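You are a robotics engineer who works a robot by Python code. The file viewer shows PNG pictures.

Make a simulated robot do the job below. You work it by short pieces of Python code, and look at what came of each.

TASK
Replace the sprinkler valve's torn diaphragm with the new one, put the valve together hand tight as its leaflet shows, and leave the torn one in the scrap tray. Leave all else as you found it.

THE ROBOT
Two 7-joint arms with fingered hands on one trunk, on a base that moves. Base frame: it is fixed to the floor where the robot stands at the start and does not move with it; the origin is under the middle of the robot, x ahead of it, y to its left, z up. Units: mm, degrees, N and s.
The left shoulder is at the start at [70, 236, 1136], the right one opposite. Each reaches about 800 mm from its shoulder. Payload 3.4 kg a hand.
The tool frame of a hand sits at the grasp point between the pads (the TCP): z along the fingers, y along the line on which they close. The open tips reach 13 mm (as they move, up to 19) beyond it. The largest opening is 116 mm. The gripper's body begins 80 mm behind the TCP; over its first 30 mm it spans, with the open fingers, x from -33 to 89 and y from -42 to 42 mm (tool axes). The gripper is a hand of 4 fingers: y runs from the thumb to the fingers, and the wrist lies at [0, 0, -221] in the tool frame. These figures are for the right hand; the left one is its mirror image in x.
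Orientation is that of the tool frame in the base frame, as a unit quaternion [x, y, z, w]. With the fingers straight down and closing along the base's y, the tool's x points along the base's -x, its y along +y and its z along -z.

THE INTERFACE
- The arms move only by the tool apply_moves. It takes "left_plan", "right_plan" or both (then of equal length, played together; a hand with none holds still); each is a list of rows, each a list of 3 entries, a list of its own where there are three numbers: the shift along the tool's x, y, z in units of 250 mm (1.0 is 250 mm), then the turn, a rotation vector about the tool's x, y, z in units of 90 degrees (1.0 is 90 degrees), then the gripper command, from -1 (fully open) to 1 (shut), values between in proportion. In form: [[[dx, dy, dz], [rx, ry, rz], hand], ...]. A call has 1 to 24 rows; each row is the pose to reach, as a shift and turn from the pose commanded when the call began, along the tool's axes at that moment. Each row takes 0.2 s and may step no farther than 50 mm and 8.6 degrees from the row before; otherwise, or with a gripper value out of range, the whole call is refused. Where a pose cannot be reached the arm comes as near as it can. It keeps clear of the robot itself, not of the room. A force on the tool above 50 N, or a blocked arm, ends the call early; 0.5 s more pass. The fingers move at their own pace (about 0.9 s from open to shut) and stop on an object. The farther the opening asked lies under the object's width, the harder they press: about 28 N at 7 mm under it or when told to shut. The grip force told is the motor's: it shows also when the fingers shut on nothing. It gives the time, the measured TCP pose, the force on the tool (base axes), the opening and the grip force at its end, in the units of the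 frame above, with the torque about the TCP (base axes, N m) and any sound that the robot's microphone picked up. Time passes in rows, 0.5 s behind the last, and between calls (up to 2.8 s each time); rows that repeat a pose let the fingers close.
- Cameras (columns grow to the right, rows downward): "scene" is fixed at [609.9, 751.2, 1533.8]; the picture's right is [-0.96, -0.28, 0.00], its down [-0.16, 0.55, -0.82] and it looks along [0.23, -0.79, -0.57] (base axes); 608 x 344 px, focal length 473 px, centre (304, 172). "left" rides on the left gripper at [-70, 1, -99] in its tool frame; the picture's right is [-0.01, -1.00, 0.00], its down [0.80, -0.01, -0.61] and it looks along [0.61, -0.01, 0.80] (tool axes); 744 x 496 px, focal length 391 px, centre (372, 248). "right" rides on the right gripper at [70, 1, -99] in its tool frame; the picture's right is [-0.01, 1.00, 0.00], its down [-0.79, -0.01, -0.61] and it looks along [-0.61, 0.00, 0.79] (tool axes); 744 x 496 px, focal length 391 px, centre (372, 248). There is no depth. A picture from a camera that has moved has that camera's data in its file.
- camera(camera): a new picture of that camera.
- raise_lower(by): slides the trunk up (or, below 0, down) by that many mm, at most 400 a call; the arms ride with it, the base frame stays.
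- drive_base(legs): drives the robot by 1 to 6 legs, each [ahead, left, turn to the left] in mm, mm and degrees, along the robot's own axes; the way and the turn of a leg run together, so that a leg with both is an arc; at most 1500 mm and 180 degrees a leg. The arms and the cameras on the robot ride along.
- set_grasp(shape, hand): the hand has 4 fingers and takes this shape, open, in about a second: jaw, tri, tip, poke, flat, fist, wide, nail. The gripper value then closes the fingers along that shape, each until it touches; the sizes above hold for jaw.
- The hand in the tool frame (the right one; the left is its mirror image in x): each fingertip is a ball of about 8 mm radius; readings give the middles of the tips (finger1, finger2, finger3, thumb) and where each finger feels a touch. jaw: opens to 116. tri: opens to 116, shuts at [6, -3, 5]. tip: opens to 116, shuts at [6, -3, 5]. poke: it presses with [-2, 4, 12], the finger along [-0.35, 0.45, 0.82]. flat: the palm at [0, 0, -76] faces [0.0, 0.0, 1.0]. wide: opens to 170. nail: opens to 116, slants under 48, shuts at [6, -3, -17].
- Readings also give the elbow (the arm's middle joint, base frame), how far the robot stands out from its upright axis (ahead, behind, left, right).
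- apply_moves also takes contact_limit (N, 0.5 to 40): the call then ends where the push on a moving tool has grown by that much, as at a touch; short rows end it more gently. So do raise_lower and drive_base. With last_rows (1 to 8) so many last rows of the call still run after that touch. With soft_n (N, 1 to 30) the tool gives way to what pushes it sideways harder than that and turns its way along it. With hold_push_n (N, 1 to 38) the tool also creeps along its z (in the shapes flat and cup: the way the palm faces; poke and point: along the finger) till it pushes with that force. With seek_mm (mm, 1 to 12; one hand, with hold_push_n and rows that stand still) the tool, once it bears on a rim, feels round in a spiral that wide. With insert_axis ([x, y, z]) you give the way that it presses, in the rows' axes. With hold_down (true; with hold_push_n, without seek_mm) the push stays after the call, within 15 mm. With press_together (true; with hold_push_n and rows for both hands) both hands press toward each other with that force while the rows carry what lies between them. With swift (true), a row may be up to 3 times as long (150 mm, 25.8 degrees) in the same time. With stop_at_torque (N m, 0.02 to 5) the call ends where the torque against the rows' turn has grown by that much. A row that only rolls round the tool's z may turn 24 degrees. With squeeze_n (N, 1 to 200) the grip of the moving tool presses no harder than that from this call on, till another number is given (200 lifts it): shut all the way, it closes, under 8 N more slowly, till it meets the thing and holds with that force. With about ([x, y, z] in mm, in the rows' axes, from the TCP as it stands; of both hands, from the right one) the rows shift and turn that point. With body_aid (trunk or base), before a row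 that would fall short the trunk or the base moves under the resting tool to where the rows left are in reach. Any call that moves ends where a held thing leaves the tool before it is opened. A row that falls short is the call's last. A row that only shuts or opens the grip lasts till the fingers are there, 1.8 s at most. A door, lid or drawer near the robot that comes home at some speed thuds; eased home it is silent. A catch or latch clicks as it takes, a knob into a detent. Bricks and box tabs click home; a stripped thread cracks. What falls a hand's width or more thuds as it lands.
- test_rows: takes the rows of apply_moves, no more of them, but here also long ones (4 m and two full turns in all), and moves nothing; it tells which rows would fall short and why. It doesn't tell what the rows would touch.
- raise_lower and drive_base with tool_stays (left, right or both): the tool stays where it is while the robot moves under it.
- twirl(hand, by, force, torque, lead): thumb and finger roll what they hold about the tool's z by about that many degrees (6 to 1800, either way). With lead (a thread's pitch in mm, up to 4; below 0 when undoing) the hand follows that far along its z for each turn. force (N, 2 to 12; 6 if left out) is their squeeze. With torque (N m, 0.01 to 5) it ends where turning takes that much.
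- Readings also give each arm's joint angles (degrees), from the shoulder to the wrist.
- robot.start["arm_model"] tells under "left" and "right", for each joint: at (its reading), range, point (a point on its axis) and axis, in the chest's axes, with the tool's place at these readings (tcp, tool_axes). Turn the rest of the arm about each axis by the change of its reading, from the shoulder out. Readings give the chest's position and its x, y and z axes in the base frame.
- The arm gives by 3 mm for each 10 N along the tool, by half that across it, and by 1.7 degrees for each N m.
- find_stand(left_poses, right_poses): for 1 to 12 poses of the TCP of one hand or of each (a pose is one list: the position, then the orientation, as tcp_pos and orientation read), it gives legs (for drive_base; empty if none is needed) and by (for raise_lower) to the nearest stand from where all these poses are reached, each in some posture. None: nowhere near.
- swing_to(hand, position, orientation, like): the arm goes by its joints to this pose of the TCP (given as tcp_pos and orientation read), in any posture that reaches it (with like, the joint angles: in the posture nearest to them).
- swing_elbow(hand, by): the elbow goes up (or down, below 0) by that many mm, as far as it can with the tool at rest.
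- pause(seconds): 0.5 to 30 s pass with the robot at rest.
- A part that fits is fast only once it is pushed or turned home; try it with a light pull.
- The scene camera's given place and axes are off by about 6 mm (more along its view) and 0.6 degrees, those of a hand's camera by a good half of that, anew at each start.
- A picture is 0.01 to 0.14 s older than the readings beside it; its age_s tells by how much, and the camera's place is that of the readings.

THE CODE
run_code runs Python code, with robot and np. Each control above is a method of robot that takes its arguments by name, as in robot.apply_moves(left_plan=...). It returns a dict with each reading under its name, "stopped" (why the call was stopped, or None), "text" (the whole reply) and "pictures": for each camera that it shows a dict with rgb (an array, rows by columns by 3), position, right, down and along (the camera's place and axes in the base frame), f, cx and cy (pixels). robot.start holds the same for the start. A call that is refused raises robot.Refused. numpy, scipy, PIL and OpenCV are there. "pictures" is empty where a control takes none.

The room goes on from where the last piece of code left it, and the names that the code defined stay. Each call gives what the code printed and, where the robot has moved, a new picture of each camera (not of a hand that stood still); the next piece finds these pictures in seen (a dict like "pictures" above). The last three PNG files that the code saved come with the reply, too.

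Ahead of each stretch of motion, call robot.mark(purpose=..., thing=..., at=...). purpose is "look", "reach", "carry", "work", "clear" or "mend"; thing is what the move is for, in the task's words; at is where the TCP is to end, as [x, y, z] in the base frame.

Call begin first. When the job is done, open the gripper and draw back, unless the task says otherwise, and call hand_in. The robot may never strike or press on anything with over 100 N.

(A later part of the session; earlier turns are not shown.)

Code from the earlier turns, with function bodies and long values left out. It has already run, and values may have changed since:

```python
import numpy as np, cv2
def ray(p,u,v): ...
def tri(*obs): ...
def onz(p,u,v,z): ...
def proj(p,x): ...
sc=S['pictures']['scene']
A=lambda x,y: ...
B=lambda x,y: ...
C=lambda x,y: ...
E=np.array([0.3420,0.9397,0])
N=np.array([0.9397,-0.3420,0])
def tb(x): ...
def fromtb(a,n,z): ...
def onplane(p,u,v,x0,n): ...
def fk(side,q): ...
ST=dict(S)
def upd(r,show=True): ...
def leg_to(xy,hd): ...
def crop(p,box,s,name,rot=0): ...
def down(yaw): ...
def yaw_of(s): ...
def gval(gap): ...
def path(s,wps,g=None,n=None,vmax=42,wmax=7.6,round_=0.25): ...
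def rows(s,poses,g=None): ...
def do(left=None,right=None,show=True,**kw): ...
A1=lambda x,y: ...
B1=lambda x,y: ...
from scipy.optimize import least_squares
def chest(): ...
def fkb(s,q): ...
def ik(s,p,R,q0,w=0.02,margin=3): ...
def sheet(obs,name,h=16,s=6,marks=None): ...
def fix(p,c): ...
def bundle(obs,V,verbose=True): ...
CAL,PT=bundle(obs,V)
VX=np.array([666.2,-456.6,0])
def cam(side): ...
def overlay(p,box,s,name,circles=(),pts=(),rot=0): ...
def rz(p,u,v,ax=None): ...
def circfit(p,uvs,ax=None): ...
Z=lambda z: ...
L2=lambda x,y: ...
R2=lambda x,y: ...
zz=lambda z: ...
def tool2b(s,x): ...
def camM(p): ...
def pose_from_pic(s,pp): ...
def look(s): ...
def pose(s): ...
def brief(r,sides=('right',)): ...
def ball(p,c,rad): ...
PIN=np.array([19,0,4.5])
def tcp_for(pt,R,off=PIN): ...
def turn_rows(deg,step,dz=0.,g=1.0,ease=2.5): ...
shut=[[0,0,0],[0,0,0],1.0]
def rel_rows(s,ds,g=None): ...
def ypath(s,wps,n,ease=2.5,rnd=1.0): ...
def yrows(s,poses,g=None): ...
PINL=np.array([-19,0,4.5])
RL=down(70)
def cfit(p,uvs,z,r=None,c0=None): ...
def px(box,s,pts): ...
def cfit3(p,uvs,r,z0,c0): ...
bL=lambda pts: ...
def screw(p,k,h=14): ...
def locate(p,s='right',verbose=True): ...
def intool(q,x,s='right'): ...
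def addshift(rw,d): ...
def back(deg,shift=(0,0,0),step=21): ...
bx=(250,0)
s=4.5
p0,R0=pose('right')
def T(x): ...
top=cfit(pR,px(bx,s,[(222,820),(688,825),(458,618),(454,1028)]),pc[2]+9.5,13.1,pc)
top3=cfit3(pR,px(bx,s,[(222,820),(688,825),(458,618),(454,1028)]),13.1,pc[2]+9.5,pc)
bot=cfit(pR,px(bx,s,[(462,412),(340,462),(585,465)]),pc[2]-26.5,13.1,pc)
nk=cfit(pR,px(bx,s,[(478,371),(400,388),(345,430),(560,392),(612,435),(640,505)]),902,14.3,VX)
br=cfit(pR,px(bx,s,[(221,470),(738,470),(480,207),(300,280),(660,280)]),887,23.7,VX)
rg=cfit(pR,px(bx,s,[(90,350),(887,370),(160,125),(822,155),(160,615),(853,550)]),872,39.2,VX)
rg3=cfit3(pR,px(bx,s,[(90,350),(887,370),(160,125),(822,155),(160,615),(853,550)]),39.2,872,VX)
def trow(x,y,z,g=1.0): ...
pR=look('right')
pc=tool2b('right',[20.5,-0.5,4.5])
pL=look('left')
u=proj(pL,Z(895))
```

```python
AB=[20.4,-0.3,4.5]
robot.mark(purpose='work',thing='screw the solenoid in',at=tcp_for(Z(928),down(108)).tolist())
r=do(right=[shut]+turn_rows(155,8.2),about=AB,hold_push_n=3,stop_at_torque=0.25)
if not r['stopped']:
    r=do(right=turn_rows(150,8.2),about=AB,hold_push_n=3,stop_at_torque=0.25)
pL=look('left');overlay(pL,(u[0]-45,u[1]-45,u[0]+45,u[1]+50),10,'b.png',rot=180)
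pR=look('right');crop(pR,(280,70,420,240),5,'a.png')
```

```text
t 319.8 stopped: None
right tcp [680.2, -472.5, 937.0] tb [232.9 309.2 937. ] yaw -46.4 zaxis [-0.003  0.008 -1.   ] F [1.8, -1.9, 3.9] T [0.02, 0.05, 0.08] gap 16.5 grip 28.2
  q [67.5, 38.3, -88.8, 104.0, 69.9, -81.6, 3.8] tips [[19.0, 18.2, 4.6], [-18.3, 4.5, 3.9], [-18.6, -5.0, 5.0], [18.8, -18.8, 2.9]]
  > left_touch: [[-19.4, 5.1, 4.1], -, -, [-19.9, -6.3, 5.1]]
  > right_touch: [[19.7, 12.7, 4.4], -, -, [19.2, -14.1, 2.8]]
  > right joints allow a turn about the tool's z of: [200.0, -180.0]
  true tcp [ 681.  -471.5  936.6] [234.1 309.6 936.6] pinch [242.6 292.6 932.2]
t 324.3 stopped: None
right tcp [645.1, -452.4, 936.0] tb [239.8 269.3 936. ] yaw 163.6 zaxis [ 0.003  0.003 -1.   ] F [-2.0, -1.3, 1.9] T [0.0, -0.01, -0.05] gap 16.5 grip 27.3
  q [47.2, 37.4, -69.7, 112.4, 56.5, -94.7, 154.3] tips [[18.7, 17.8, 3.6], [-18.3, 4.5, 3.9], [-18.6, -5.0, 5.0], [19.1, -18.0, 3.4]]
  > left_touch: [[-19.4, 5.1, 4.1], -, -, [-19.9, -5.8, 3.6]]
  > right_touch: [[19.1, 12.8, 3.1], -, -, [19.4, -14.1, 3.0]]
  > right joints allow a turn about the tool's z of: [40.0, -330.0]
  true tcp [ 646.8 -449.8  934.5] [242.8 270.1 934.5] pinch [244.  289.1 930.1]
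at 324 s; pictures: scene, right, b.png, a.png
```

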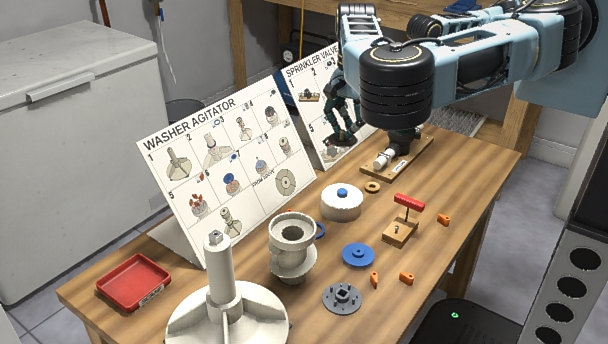

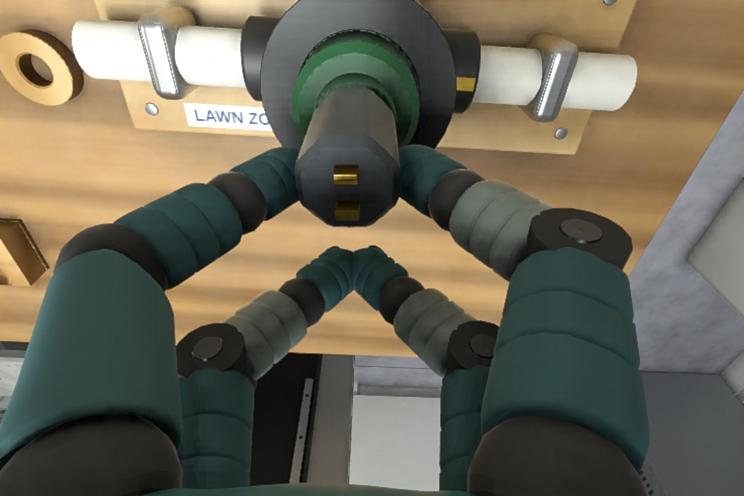

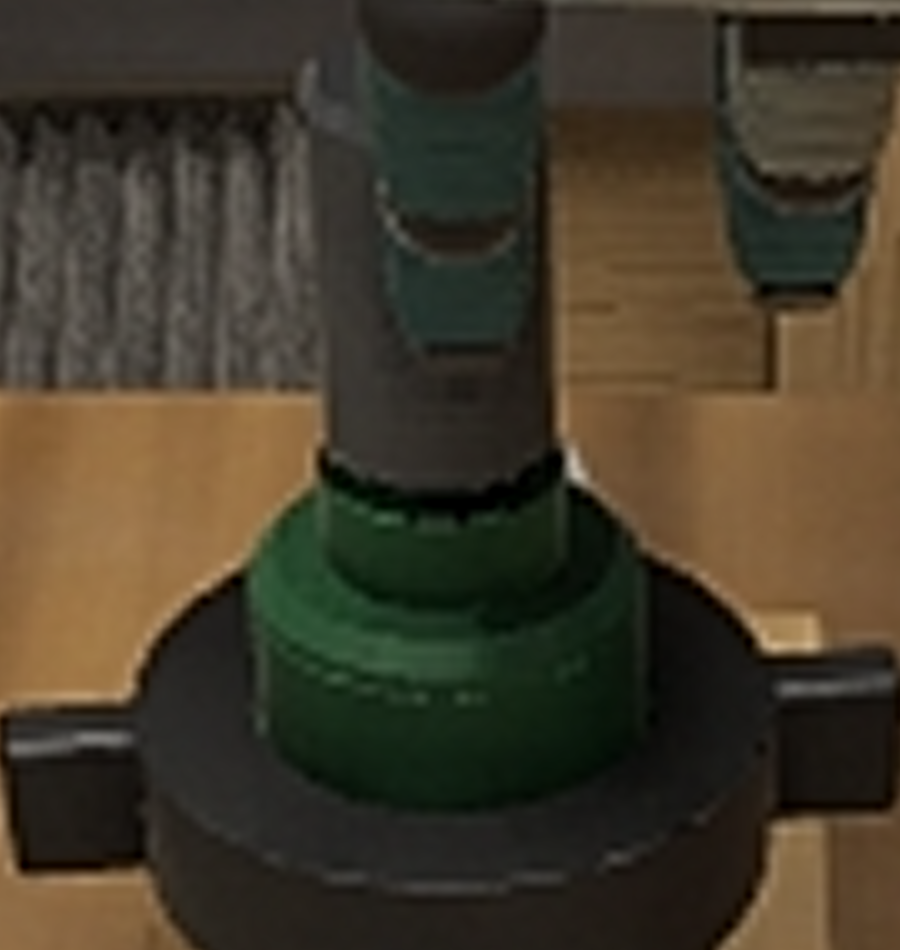

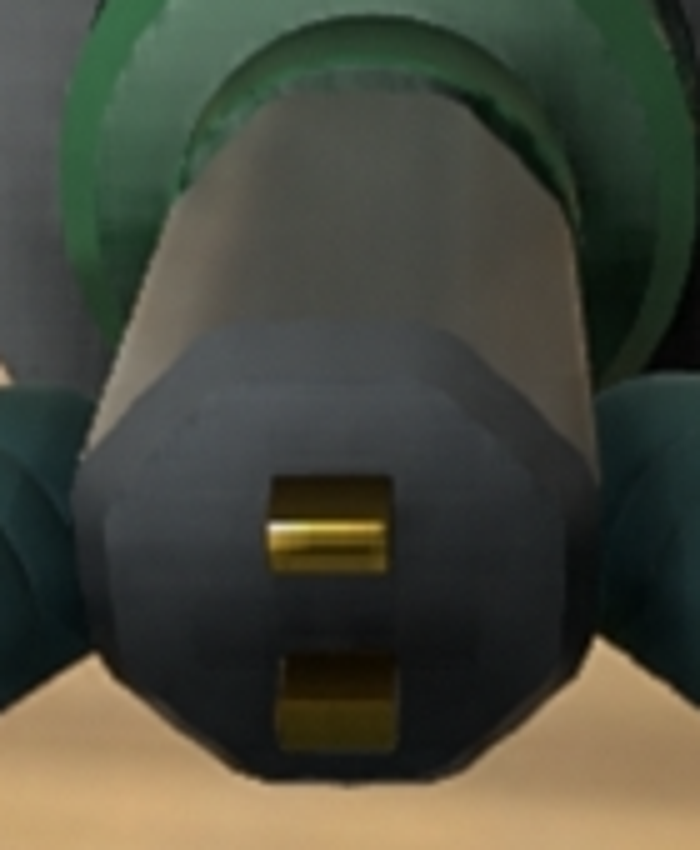

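```python
go=gval(44)
def sol_back(deg,about,sh=(0,0,0)):
    rw=turn_rows(-deg,20,g=go);n=len(rw)
    pl=[[[0,0,-0.5/250],[0,0,0],go]]+[[(np.array(sh)*(i+1)/n/250+[0,0,-0.5/250]).tolist(),a[1],go] for i,a in enumerate(rw)]
    return do(right=pl,about=about,swift=True)
r=sol_back(314,[21,-0.7,4.5],(1.9,0.9,0))
pR=look('right');pc=tool2b('right',PIN)
overlay(pR,(270,40,440,250),5,'a.png',[(pc+[0,0,10.5],13.4,'cyan'),(np.r_[pc[:2],887],23.7,'red')])
```

```text
t 329.6 stopped: None
right tcp [658.2, -439.1, 937.0] tb [256.8 277.1 937. ] yaw 117.5 zaxis [-0.004  0.006 -1.   ] F [0.1, -0.3, 0.6] T [0.01, 0.01, 0.01] gap 43.8 grip 0.0
  q [76.8, 35.8, -101.1, 109.4, 73.5, -76.1, -150.4] tips [[18.8, 29.3, 3.8], [-19.0, 30.4, 5.3], [-19.1, -29.9, 4.5], [17.9, -30.1, 3.7]]
  > left_touch: [[-18.7, 5.7, 3.9], -, -, [-20.3, -6.2, 4.2]]
  > right joints allow a turn about the tool's z of: [350.0, -20.0]
  true tcp [ 658.3 -437.4  936.2] [258.4 276.6 936.2] pinch [245.6 290.6 931.6]
at 330 s; pictures: scene, right, a.png
```

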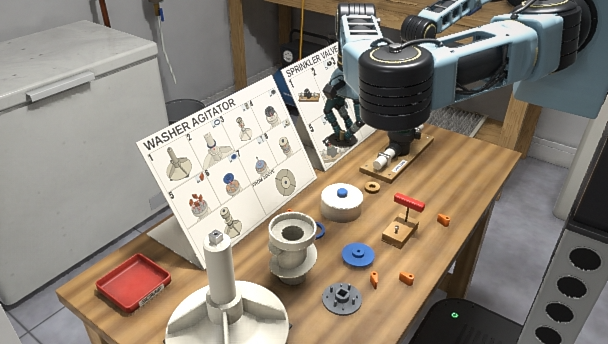

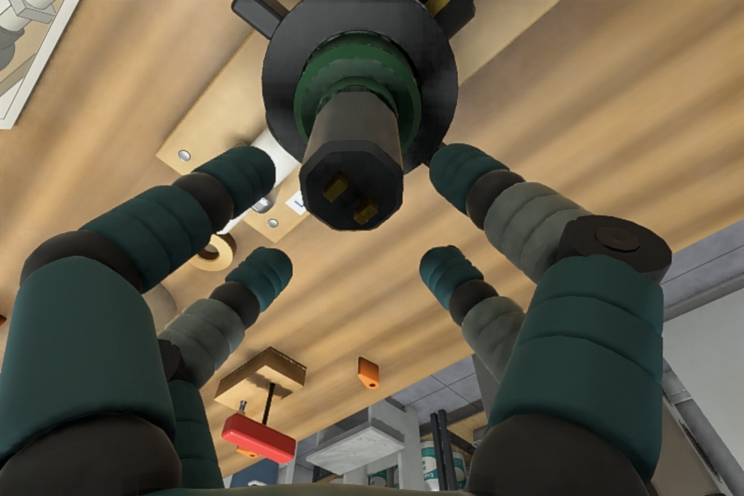

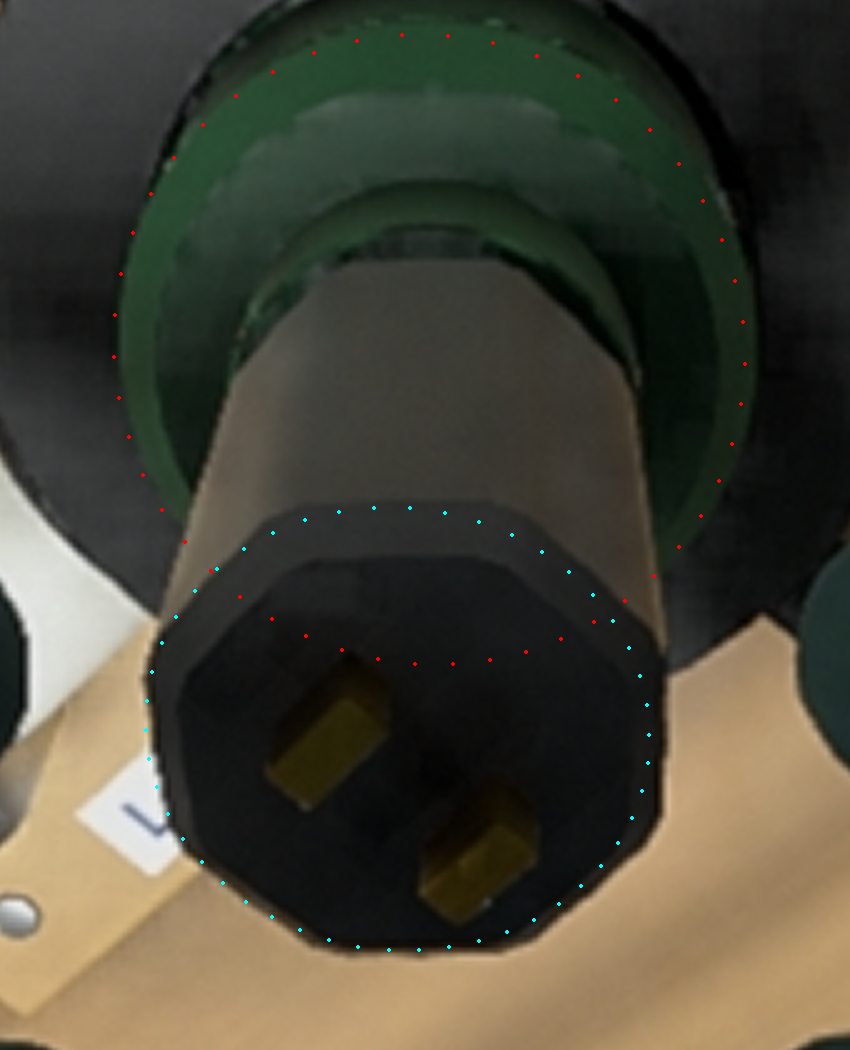

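```python
AB=[19.5,0.4,4.5]
def sol_stroke(total):
    do(right=[shut,shut],show=False)
    r=do(right=[shut]+turn_rows(total/2,8.2,dz=0.7),about=AB,stop_at_torque=0.22,show=False)
    if not r['stopped']: r=do(right=turn_rows(total/2,8.2,dz=0.7),about=AB,stop_at_torque=0.22,show=False)
    brief(r);return r
r=sol_stroke(315)
pR=look('right');crop(pR,(280,70,420,240),4,'a.png')
if not r['stopped']:
    sol_back(315,AB,(0,0,0.3))
    pR=look('right');crop(pR,(280,70,420,240),4,'c.png')
pL=look('left');overlay(pL,(u[0]-45,u[1]-45,u[0]+45,u[1]+50),8,'b.png',rot=180)
```

```text
t 341.2 stopped: None
right tcp [645.2, -450.3, 934.4] tb [241.8 268.7 934.4] yaw 162.4 zaxis [-0.007  0.004 -1.   ] F [-4.7, 1.4, 1.2] T [-0.02, 0.01, 0.03] gap 15.7 grip 28.0
  q [47.0, 36.8, -69.6, 111.5, 56.5, -94.8, 155.1] tips [[19.5, 18.1, 5.0], [-18.7, 5.0, 3.8], [-19.5, -5.5, 4.2], [17.8, -18.3, 3.3]]
  > left_touch: [[-19.1, 6.2, 4.1], -, -, [-19.3, -5.9, 4.2]]
  > right_touch: [[19.3, 13.9, 4.5], -, -, [19.0, -12.7, 3.5]]
  > right joints allow a turn about the tool's z of: [40.0, -340.0]
  true tcp [ 647.6 -448.2  933.2] [244.6 270.2 933.2] pinch [245.4 289.2 928.5]
t 346.5 stopped: None
right tcp [657.2, -438.5, 934.9] tb [257.  276.  934.9] yaw 117.8 zaxis [-0.003  0.001 -1.   ] F [0.2, 0.8, -0.1] T [0.01, -0.01, 0.01] gap 43.9 grip 0.0
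  q [75.8, 35.5, -100.6, 109.1, 72.7, -76.4, -150.5] tips [[18.8, 29.9, 3.3], [-19.2, 30.3, 4.9], [-18.4, -30.3, 5.2], [19.0, -29.9, 4.9]]
  > left_touch: [[-18.9, 5.6, 4.5], -, -, [-20.6, -6.1, 4.1]]
  > right joints allow a turn about the tool's z of: [350.0, -20.0]
  true tcp [ 658.5 -438.1  934.3] [257.8 277.1 934.3] pinch [245.  291.1 929.7]
at 346 s; pictures: scene, a.png, c.png, b.png
```

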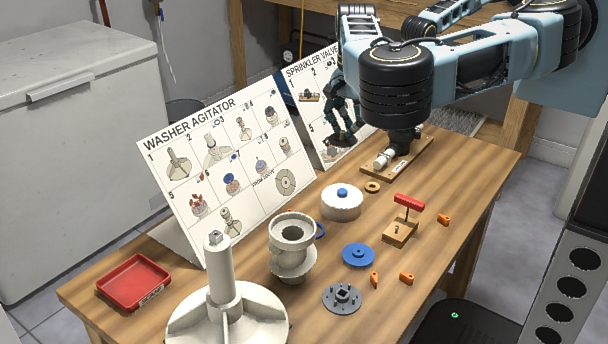

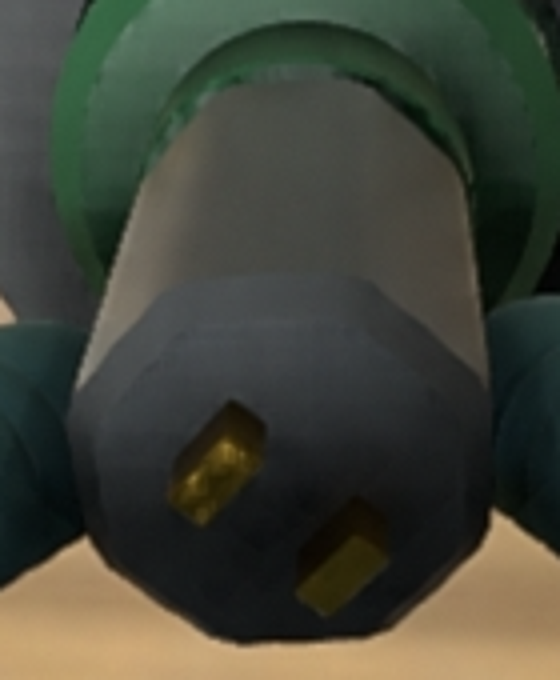

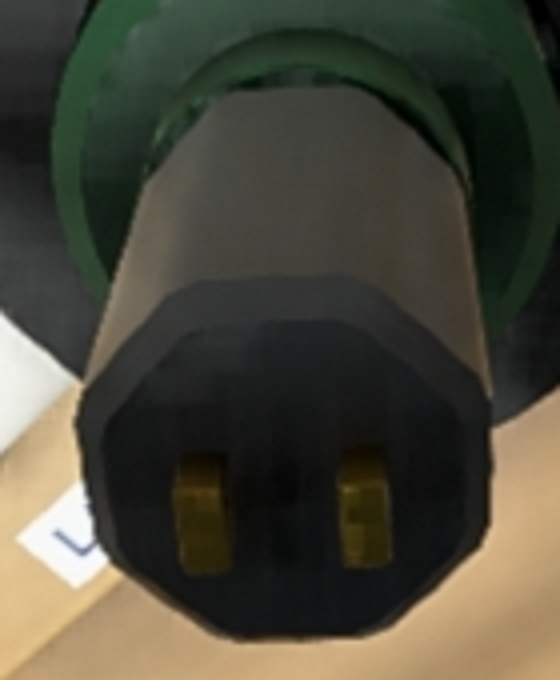

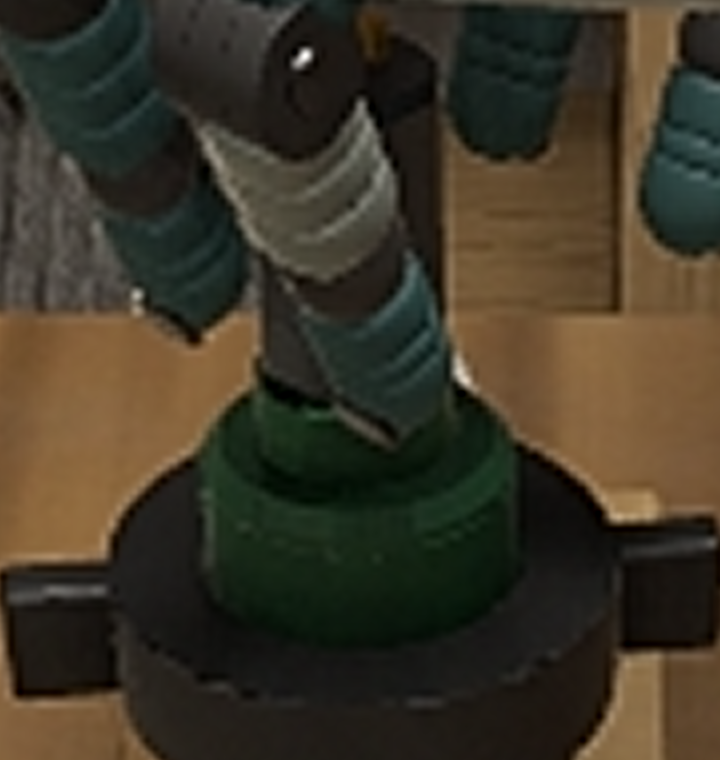

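```python
def axis_torque(r):
    rr=pose('right')[1].apply(AB)/1000
    Fm=np.array(r.get('right_mean force',r['right_ft_force']) if False else r['right_ft_force'])
    return round(float(r['right_wrist_torque'][2]-np.cross(rr,Fm)[2]),3)
AB=[19.7,0.3,4.5]
r=sol_stroke(315);print('axis torque',axis_torque(r))
pR=look('right');crop(pR,(280,70,420,240),4,'a.png')
pL=look('left');overlay(pL,(u[0]-45,u[1]-45,u[0]+45,u[1]+50),8,'b.png',rot=180)
if not r['stopped']:
    sol_back(270,AB,(0,0,0.3))
    pR=look('right');crop(pR,(280,70,420,240),4,'c.png')
```

```text
t 357.8 stopped: None
right tcp [645.0, -449.2, 934.8] tb [242.7 268.2 934.8] yaw 162.6 zaxis [-0.007  0.006 -1.   ] F [-4.9, 1.4, 0.3] T [-0.01, 0.04, 0.02] gap 14.5 grip 28.2
  q [46.6, 36.8, -69.1, 111.5, 56.4, -94.7, 154.7] tips [[19.2, 19.0, 3.6], [-19.3, 4.0, 4.0], [-19.5, -5.4, 3.0], [17.7, -17.2, 3.5]]
  > left_touch: [[-18.7, 5.0, 4.8], -, -, [-20.7, -6.1, 4.2]]
  > right_touch: [[18.8, 13.7, 4.2], -, -, [19.6, -12.8, 3.9]]
  > right joints allow a turn about the tool's z of: [40.0, -340.0]
  true tcp [ 647.  -448.3  933.5] [244.3 269.7 933.5] pinch [245.2 288.7 928.8]
axis torque 0.024
t 363.3 stopped: None
right tcp [673.0, -438.2, 934.4] tb [262.7 290.7 934.4] yaw 72.6 zaxis [-0.005 -0.001 -1.   ] F [0.1, 0.1, -0.4] T [0.03, -0.01, 0.01] gap 44.5 grip 0.1
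  q [72.8, 34.0, -96.4, 105.4, 71.8, -78.8, -108.0] tips [[18.9, 29.9, 4.8], [-18.8, 30.1, 4.8], [-19.8, -30.0, 5.8], [18.6, -30.3, 3.7]]
  > left_touch: [[-18.9, 5.5, 4.1], -, -, [-19.4, -6.0, 3.4]]
  > right joints allow a turn about the tool's z of: [310.0, -60.0]
  true tcp [ 674.3 -438.3  932.1] [263.  291.9 932.1] pinch [244.  292.8 927.7]
at 363 s; pictures: scene, right, a.png, b.png, c.png
```

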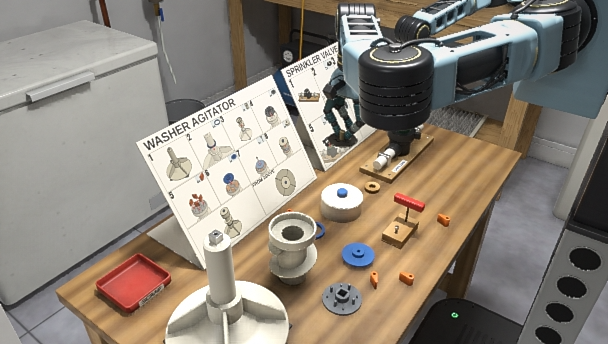

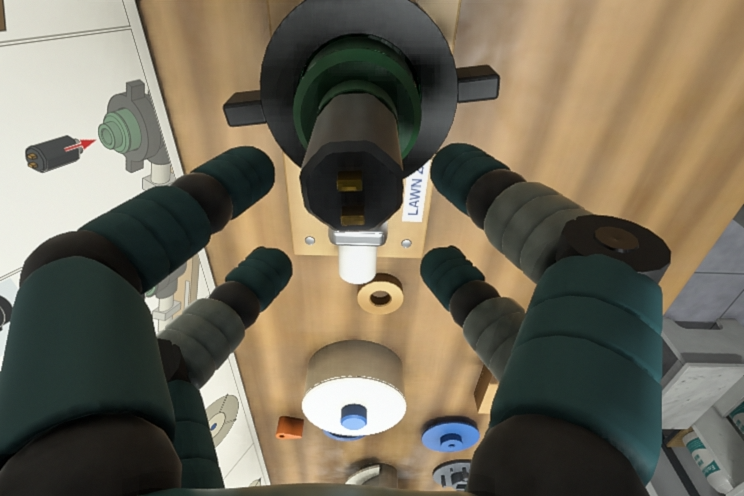

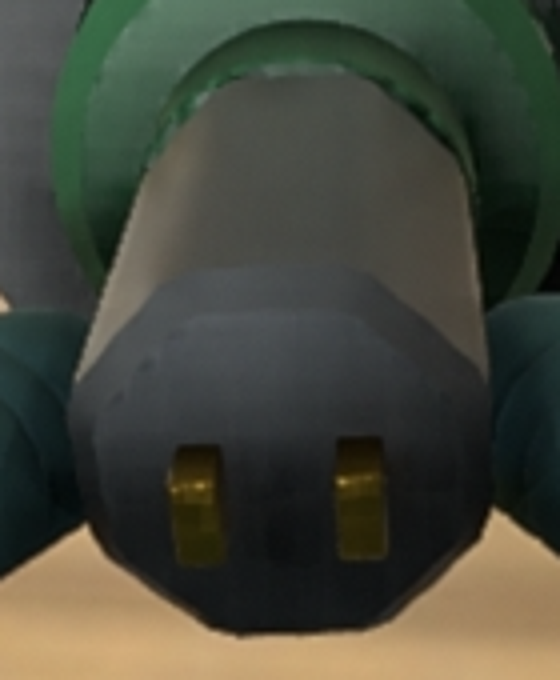

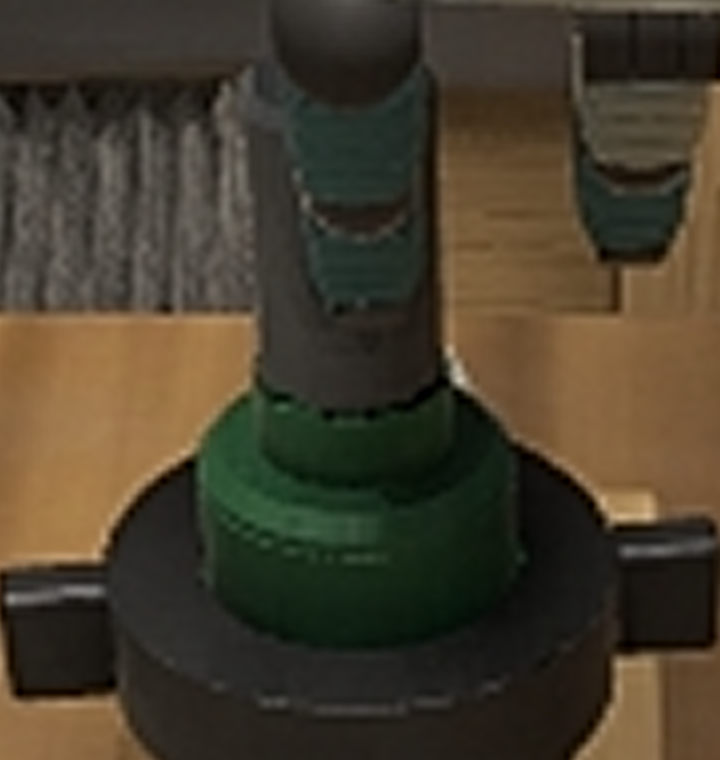

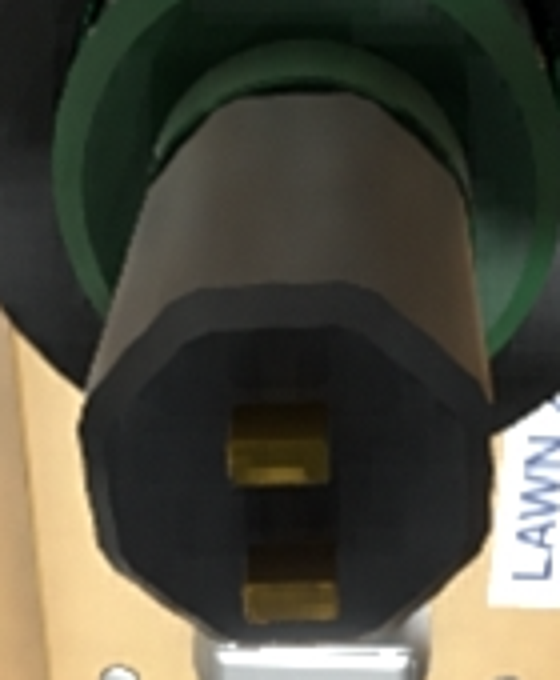

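```python
AB=[18.9,0.5,4.5]
a=[[0,0,0],[0,0,-4/90],gval(34)]
do(right=[a,[a[0],a[1],1.0],[a[0],a[1],1.0]],about=AB,show=False)
r=do(right=[shut]+turn_rows(130,7.5,dz=0.6),about=AB,stop_at_torque=0.2);print('axis torque',axis_torque(r))
pR=look('right');crop(pR,(280,70,420,240),4,'a.png')
if not r['stopped']:
    r=do(right=turn_rows(66,3,dz=0.3),about=AB,stop_at_torque=0.15);print('axis torque',axis_torque(r))
    pR=look('right');crop(pR,(280,70,420,240),4,'c.png')
pL=look('left');overlay(pL,(u[0]-45,u[1]-45,u[0]+45,u[1]+50),8,'b.png',rot=180)
```

```text
t 369.8 stopped: None
right tcp [676.7, -474.8, 933.3] tb [229.5 306.7 933.3] yaw -53.7 zaxis [ 0.004  0.002 -1.   ] F [-0.2, -5.9, -0.1] T [0.02, 0.03, 0.16] gap 14.1 grip 27.9
  q [63.3, 38.5, -84.9, 104.6, 66.6, -83.8, 10.5] tips [[19.4, 18.9, 4.0], [-18.7, 7.4, 4.4], [-17.9, -3.2, 3.9], [18.1, -18.0, 3.0]]
  > left_touch: [[-18.4, 4.6, 3.9], -, -, [-18.9, -5.7, 4.0]]
  > right_touch: [[19.3, 13.6, 3.9], -, -, [19.2, -12.6, 4.5]]
  > right joints allow a turn about the tool's z of: [190.0, -180.0]
  true tcp [ 678.1 -473.2  931.7] [231.5 307.5 931.7] pinch [242.  291.7 927.1]
axis torque 0.093
t 372.9 stopped: stopped in row 10 (right hand): the torque grew by the amount asked; the commanded pose is now the measured one
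right tcp [669.0, -477.0, 933.3] tb [224.8 300.2 933.3] yaw -78.2 zaxis [-0.002  0.004 -1.   ] F [0.8, -1.4, -1.3] T [0.0, -0.06, 0.22] gap 14.1 grip 27.8
  q [60.1, 40.0, -81.6, 106.4, 65.2, -85.4, 34.2] tips [[19.4, 18.9, 4.0], [-18.7, 7.4, 4.4], [-17.9, -3.2, 3.9], [17.3, -18.0, 3.5]]
  > left_touch: [[-19.6, 4.9, 3.6], -, -, [-19.9, -6.1, 3.6]]
  > right_touch: [[18.9, 13.7, 3.4], -, -, [19.2, -12.8, 3.8]]
  > right joints allow a turn about the tool's z of: [170.0, -210.0]
  > stopped in row 10 (right hand): the torque grew by the amount asked; the commanded pose is now the measured one
  true tcp [ 670.6 -476.   931.9] [226.3 301.4 931.9] pinch [242.5 291.3 927.5]
axis torque 0.23
at 373 s; pictures: scene, right, a.png, c.png, b.png
```

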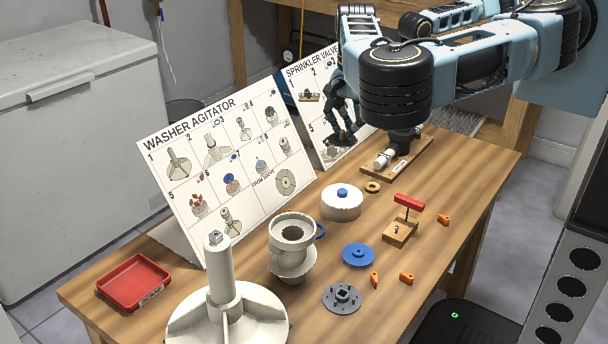

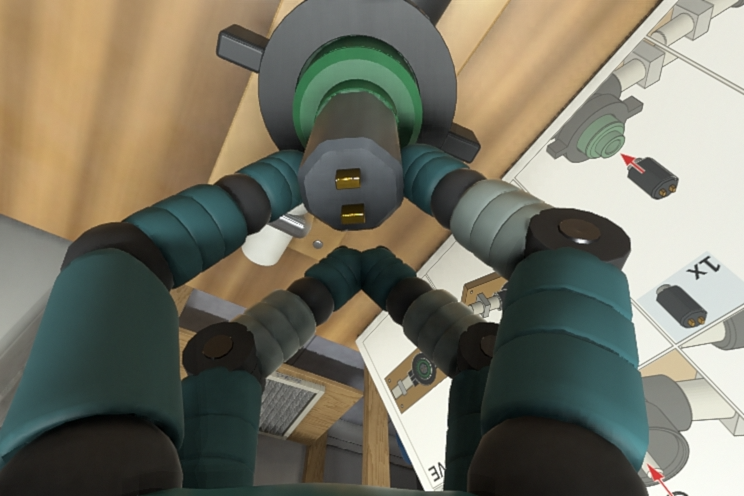

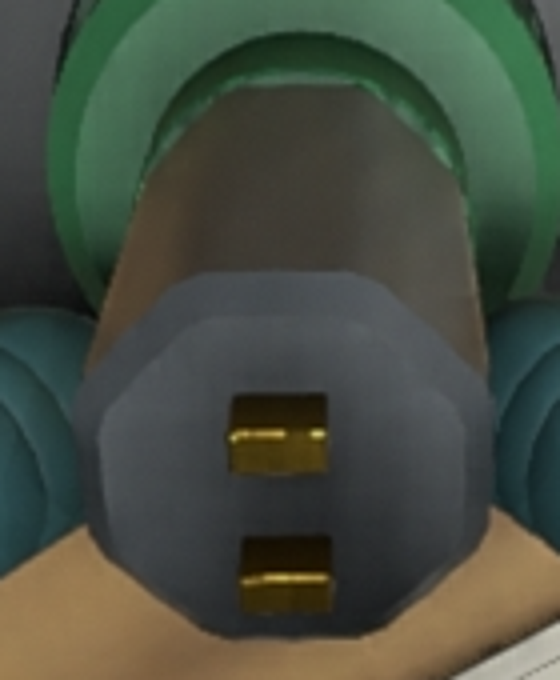

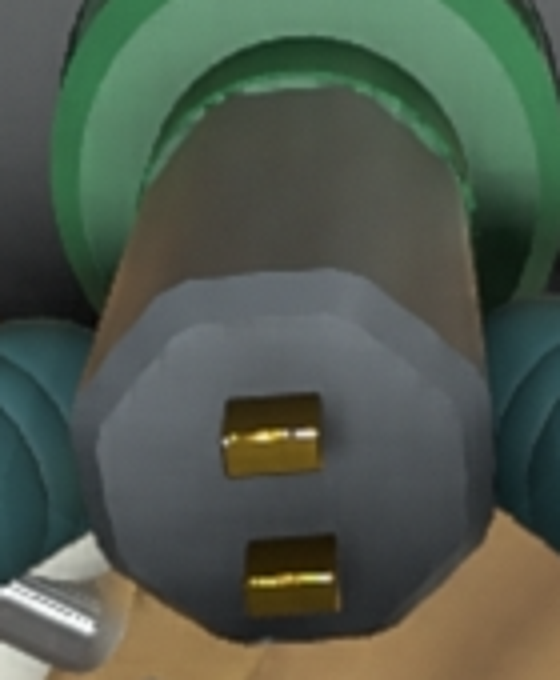

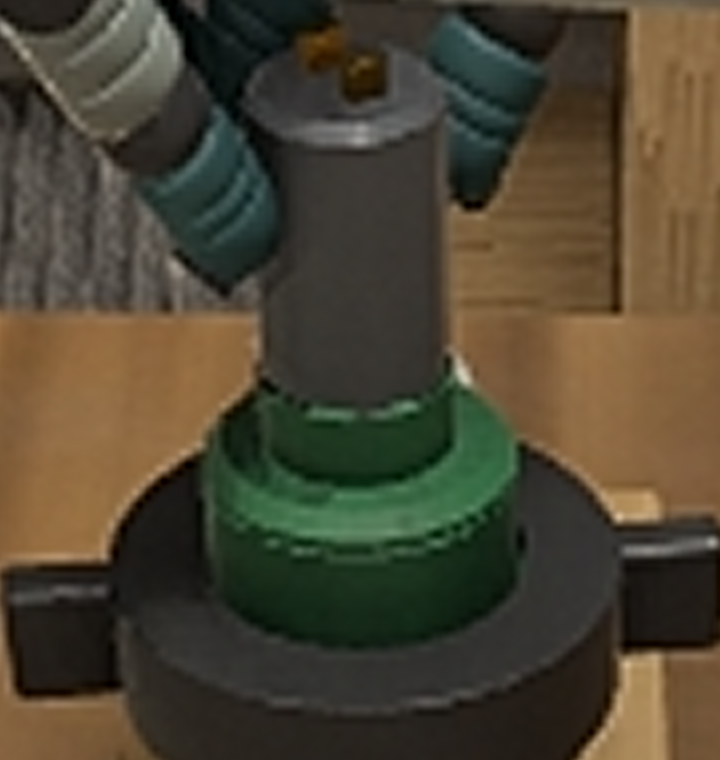

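```python
r=do(right=[[[0,0,0],[0,0,d/90],1.0] for d in (1,2.5,4,5.5,7,8)],about=AB,stop_at_torque=0.25);print('axis torque',axis_torque(r))
pR=look('right');crop(pR,(280,70,420,240),4,'c.png')
```

```text
t 374.4 stopped: stopped in row 5 (right hand): the torque grew by the amount asked; the commanded pose is now the measured one
right tcp [668.2, -476.8, 933.5] tb [224.7 299.4 933.5] yaw -81.7 zaxis [-0.003  0.009 -1.   ] F [0.3, 0.0, 0.4] T [0.01, -0.06, 0.37] gap 14.2 grip 27.5
  q [59.5, 40.3, -81.0, 106.7, 64.9, -85.6, 37.7] tips [[19.4, 18.9, 4.0], [-18.7, 7.4, 4.4], [-17.9, -3.2, 3.9], [18.7, -18.3, 4.1]]
  > left_touch: [[-18.7, 5.0, 4.0], -, -, [-20.0, -6.6, 4.5]]
  > right_touch: [[18.6, 14.1, 4.3], -, -, [18.6, -12.6, 4.5]]
  > right joints allow a turn about the tool's z of: [160.0, -210.0]
  > stopped in row 5 (right hand): the torque grew by the amount asked; the commanded pose is now the measured one
  true tcp [ 668.7 -477.   931.2] [224.8 299.9 931.2] pinch [241.5 290.9 926.9]
axis torque 0.376
at 374 s; pictures: scene, right, c.png
```

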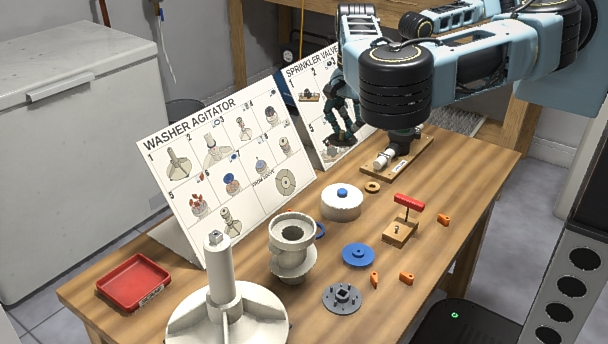

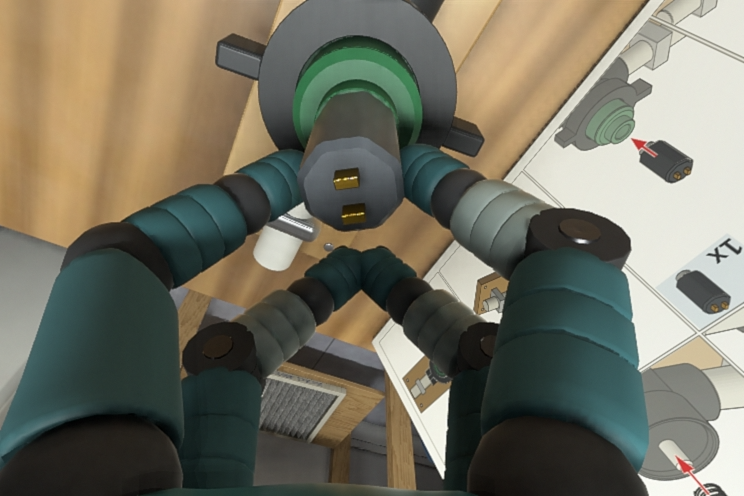

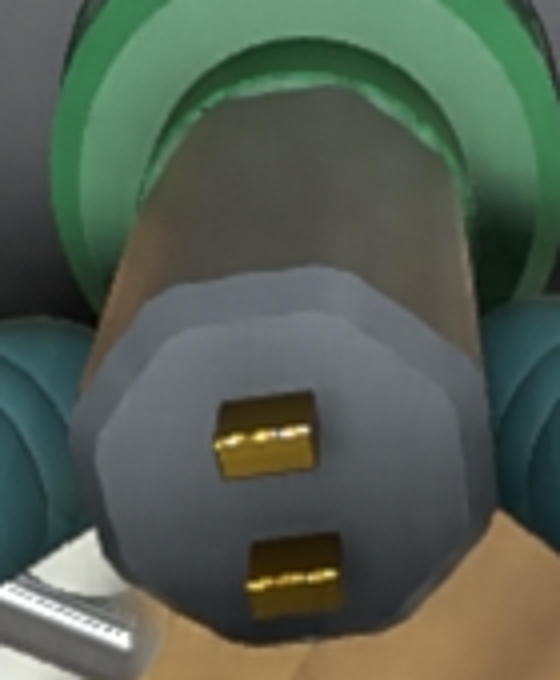

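```python
robot.mark(purpose='clear',thing='solenoid',at=fromtb(225,255,1070).tolist())
r=do(right=[[[0,0,0],[0,0,0],gval(48)]],show=False)
look('right');look('left');p0,R0=pose('right')
prr=path('right',[(p0+[0,0,45],R0),(fromtb(225,255,1070),down(-20))],n=12)
pll=path('left',[(fromtb(585,300,1125),RL)],n=12)
tx=robot.test_rows(left_plan=rows('left',pll),right_plan=rows('right',prr))['text'];print(tx.split('\n')[0])
if 'every row' in tx:
    r=do(left=rows('left',pll),right=rows('right',prr,g=[gval(48)]*3+list(np.linspace(gval(48),-1,7))+[-1]*2))
    pR=look('right');u2=proj(pR,Z(880));overlay(pR,(u2[0]-100,u2[1]-80,u2[0]+100,u2[1]+90),5.5,'a.png',[(Z(872),39.2,'red'),(Z(941),14,'magenta'),(Z(887),23.7,'cyan')],rot=180)
# scene camera, calibrated on the measured points
sp=dict(sFL=(270+598/5,20+773/5),sFR=(270+789/5,20+587/5),sBL=(270+483/5,20+729/5),wr=(270+512/5,20+830/5),stem=(270+950/5,20+585/5),sol=(270+675/5,20+433/5))
o=least_squares(lambda x:np.r_[np.concatenate([(proj(fix(sc,x),PT[k])-v)/0.4 for k,v in sp.items()]),x[:3]/6,x[3:]/0.5],np.zeros(6));print(o.x.round(1),o.fun.round(1))
SC=fix(sc,o.x);Cc=lambda x,y:(SC,x/2.5,y/2.5)
print('tray rim',[tb(onz(*Cc(x,y),798)) for x,y in ((238,712),(348,635),(428,688),(325,768))])
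print('table corner',tb(onz(*Cc(140,727),780)),'leaf2 foot',tb(onz(*Cc(513,670),780)),tb(onz(*Cc(368,585),780)))
print('agit top',tb(onplane(*Cc(540,580),fromtb(980,0,0),E)),'hub',tb(onz(*Cc(565,805),800)))
```

```text
every row is in reach
t 378.6 stopped: None
left tcp [793.2, -138.9, 1126.4] tb [ 585.   301.3 1126.4] yaw 69.7 zaxis [-0.003 -0.004 -1.   ] F [-0.2, 0.1, 0.3] T [-0.01, 0.0, -0.02] gap 6.6 grip 9.8
  q [86.4, 61.9, -77.0, 116.7, -87.1, 99.2, 54.5] tips [[-18.7, 11.0, 3.7], [19.0, 5.8, 2.8], [19.5, -6.3, 3.0], [-18.7, -11.0, 4.3]]
right tcp [626.3, -462.4, 1070.2] tb [ 223.9  255.1 1070.2] yaw -20.1 zaxis [ 0.003  0.001 -1.   ] F [-0.1, -0.2, 0.4] T [0.0, -0.02, -0.04] gap 115.7 grip 0.1
  q [73.2, 45.7, -74.3, 124.7, 82.0, -99.1, -12.8] tips [[18.9, 65.8, 5.2], [-19.5, 66.3, 4.0], [-19.1, -66.0, 3.4], [19.2, -66.2, 4.8]]
  > left_touch: [[-19.1, 6.6, 3.6], -, -, [-19.4, -6.5, 3.7]]
  > left joints allow a turn about the tool's z of: [220.0, -110.0]
  > right joints allow a turn about the tool's z of: [190.0, -160.0]
  true tcp [ 793.7 -139.2 1125.8] [ 584.9  301.8 1125.8] pinch [ 603.9  301.9 1121.2]
  true tcp [ 627.7 -462.6 1070.1] [ 224.3  256.5 1070.1] pinch [ 224.3  237.5 1065.5]
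[-1.2  0.8  0.2  0.   0.1 -0.3] [ 0.  -0.2  0.7 -0.   0.1  0.2 -0.3  0.1 -0.2 -0.3 -0.2  0.3 -0.2  0.1
  0.   0.   0.3 -0.5]
tray rim [array([1074.3,  553. ,  798. ]), array([965.3, 553.3, 798. ]), array([965.7, 449.2, 798. ]), array([1068.2,  449.2,  798. ])]
table corner [1124.3  621.1  780. ] leaf2 foot [898.4 421.6 780. ] [902.3 610.3 780. ]
agit top [ 980.   274.2 1020.8] hub [984.7 274.6 800. ]
at 379 s; pictures: scene, right, left, a.png
```

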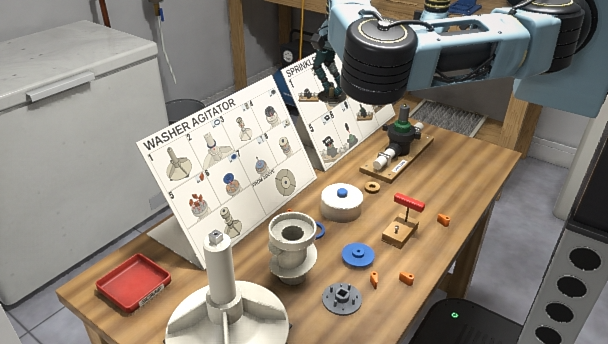

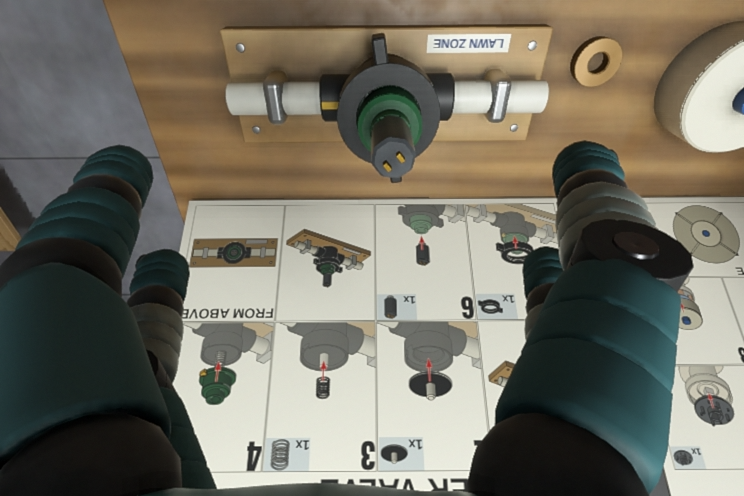

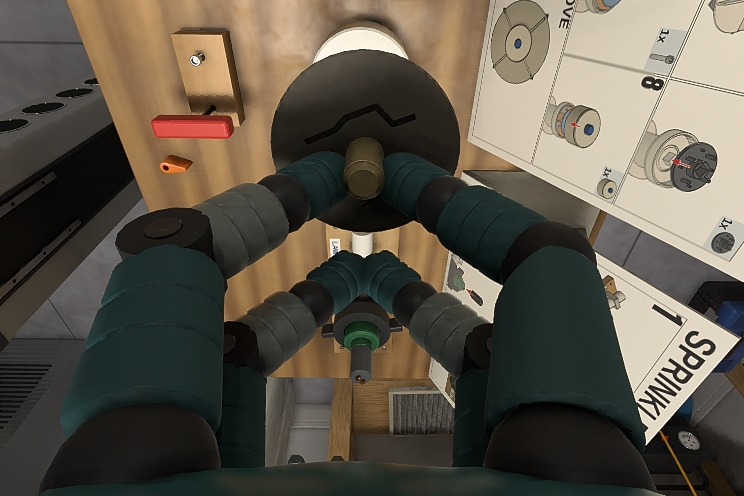

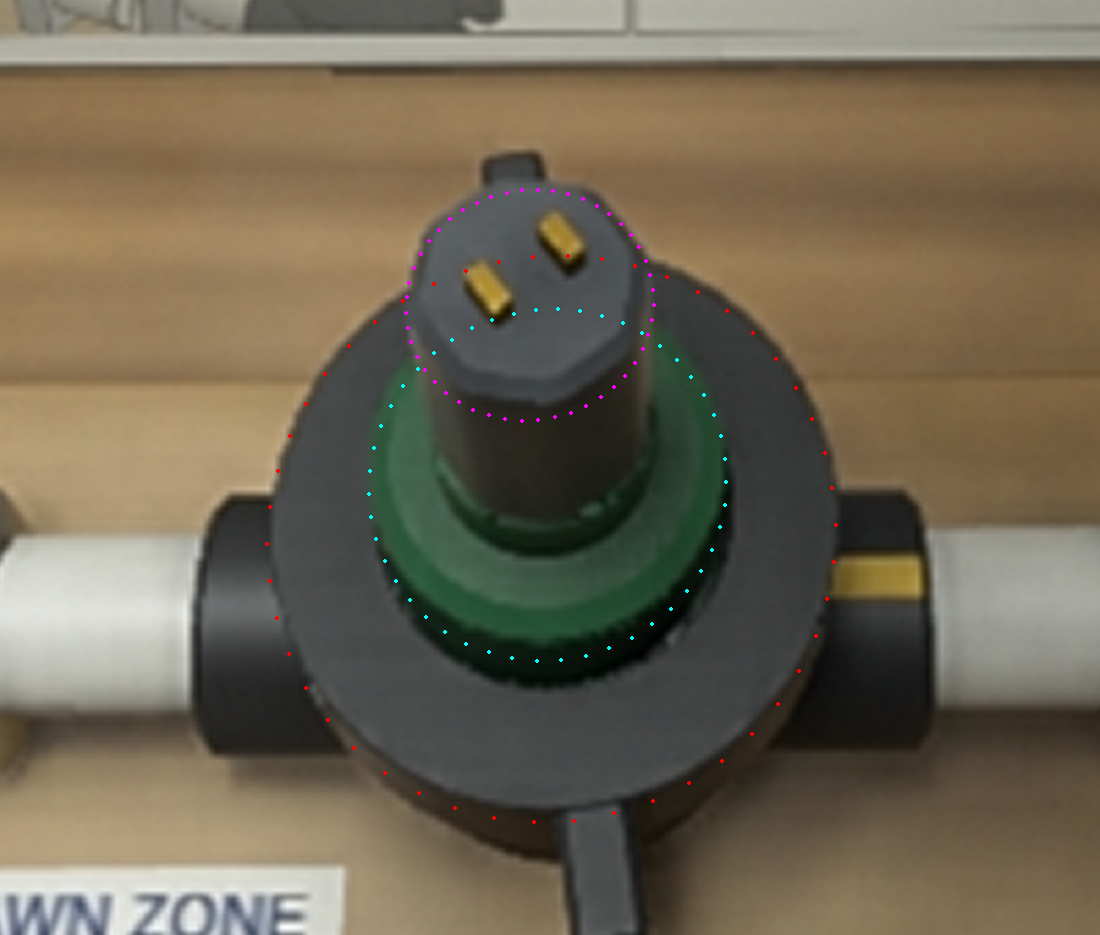

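```python
TRAY=fromtb(1018,501,0)
goal=fromtb(775,-48,0);leg=leg_to(goal,-20);print(leg)
robot.mark(purpose='carry',thing='torn diaphragm to the scrap tray',at=tcp_for(TRAY+[0,0,803],RL,PINL).tolist())
r=upd(robot.drive_base(legs=[leg]),False);brief(r,('left',));x,y,h=r['robot x, y, heading'];print(tb([x,y,0]),h)
```

```text
[69.96962690541449, 428.09423789511027, -0.3999999999999986]
t 381.9 stopped: None
left tcp [1006.4, 240.2, 1126.4] tb [1014.2  372.  1126.4] yaw 69.9 zaxis [-0.001 -0.004 -1.   ] F [0.4, -0.7, -0.9] T [0.0, -0.01, 0.01] gap 6.6 grip 10.6
  q [86.5, 61.8, -77.0, 116.8, -87.1, 99.4, 55.0] tips [[-18.7, 11.0, 3.7], [19.0, 5.8, 2.8], [19.5, -6.3, 3.0], [-18.7, -11.0, 4.3]]
  > left_touch: [[-18.8, 6.5, 4.1], -, -, [-20.1, -6.0, 5.6]]
  true tcp [1006.9  241.8 1126.4] [1015.9  371.9 1126.4] pinch [1034.8  371.9 1121.8]
[780.6 -52.    0. ] -20.1
at 382 s; pictures: scene, right, left
```

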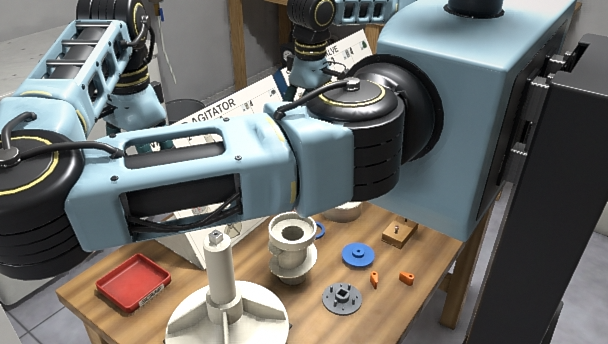

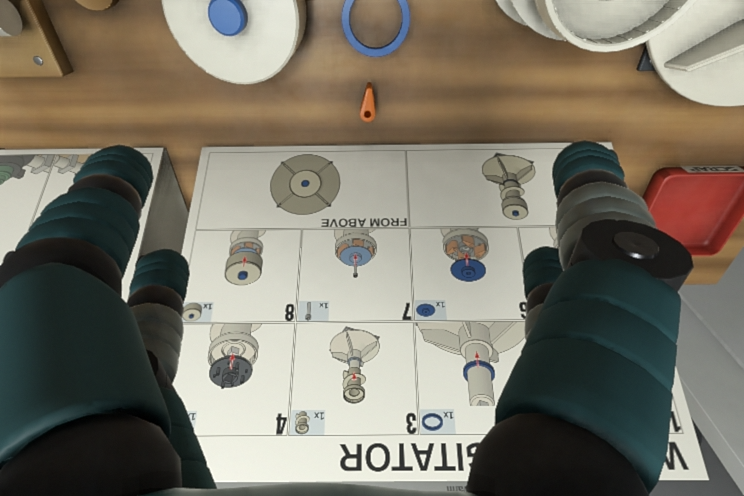

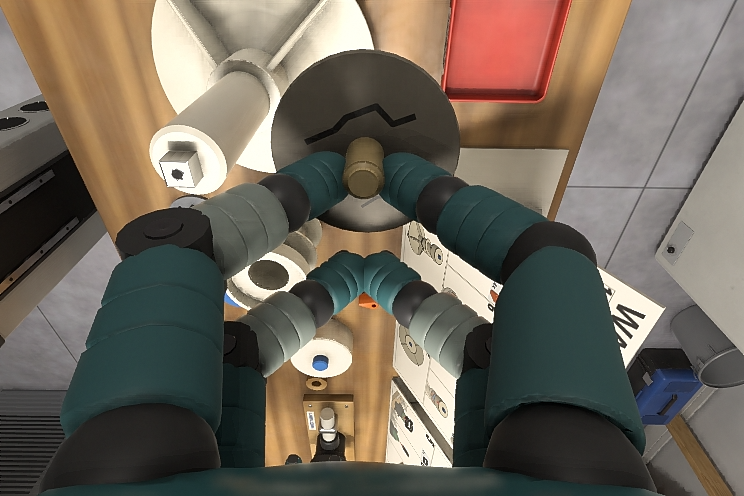

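```python
pL=look('left');pR=look('right')
print('tray near-right rim',tb(onz(pL,444,99,798)),tb(onz(pL,545,101,798)),'right cam',tb(onz(pR,660,167,798)),tb(onz(pR,712,255,798)))
post=tri((pL,178,173),(SC,216,232));print('post',tb(post[0]),post[1],'leaf top corner',tb(onz(pL,664,306,1050)))
crop(pR,(620,140,744,280),6,'a.png',180)
tl=tcp_for(TRAY+[0,0,815],RL,PINL)
pll=path('left',[(np.r_[tl[:2]-12*N[:2]+8*E[:2],1010],RL),(tl+[0,0,70],RL),(tl,RL)],n=12)
print(robot.test_rows(left_plan=rows('left',pll))['text'].split('\n')[0])
q=np.array(ST['left_joint angles'])
for p_,R_ in pll[::2]+pll[-1:]:
    q,e,el=ik('left',p_,R_,q);pts=fkb('left',q)[2]
    segs=[pts[3]+(pts[5]-pts[3])*t for t in np.linspace(0,1,30)]+[pts[1]+(pts[3]-pts[1])*t for t in np.linspace(0,1,20)]
    print(tb(p_),q,e,tb(el),'dist to post top %.0f'%min(np.linalg.norm(s_-post[0]) for s_ in segs))
```

```text
tray near-right rim [964.  450.9 798. ] [963.1 559.  798. ] right cam [953.7 440.7 798. ] [1067.5  559.5  798. ]
post [ 988.3  266.4 1029.2] [1.7, 1.7] leaf top corner [ 910.8  561.1 1050. ]
every row is in reach
[1015.1  381.6 1116.7] [ 86.  60. -78. 114. -89.  98.  53.] 0.0 [1239.9  179.8 1293. ] dist to post top 316
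[1011.8  425.3 1073.3] [ 82.  54. -81. 103. -94.  93.  48.] 0.0 [1220.6  202.8 1279. ] dist to post top 289
[1008.1  471.8 1024. ] [ 79.  46. -84.  88. -98.  88.  42.] 0.0 [1191.5  228.3 1261. ] dist to post top 266
[1003.9  493.7  963. ] [  74.   39.  -86.   77. -101.   81.   38.] 0.0 [1166.6  241.6 1238. ] dist to post top 230
[1000.   499.5  894.9] [  68.   33.  -88.   67. -103.   73.   35.] 0.0 [1143.  247. 1209.] dist to post top 189
[999.  501.  833.2] [  63.   27.  -89.   54. -104.   67.   30.] 0.0 [1112.7  248.5 1182. ] dist to post top 157
[999.  501.  819.5] [  61.   25.  -89.   50. -104.   65.   29.] 0.0 [1104.1  248.4 1175. ] dist to post top 144
at 382 s; pictures: scene, a.png
```

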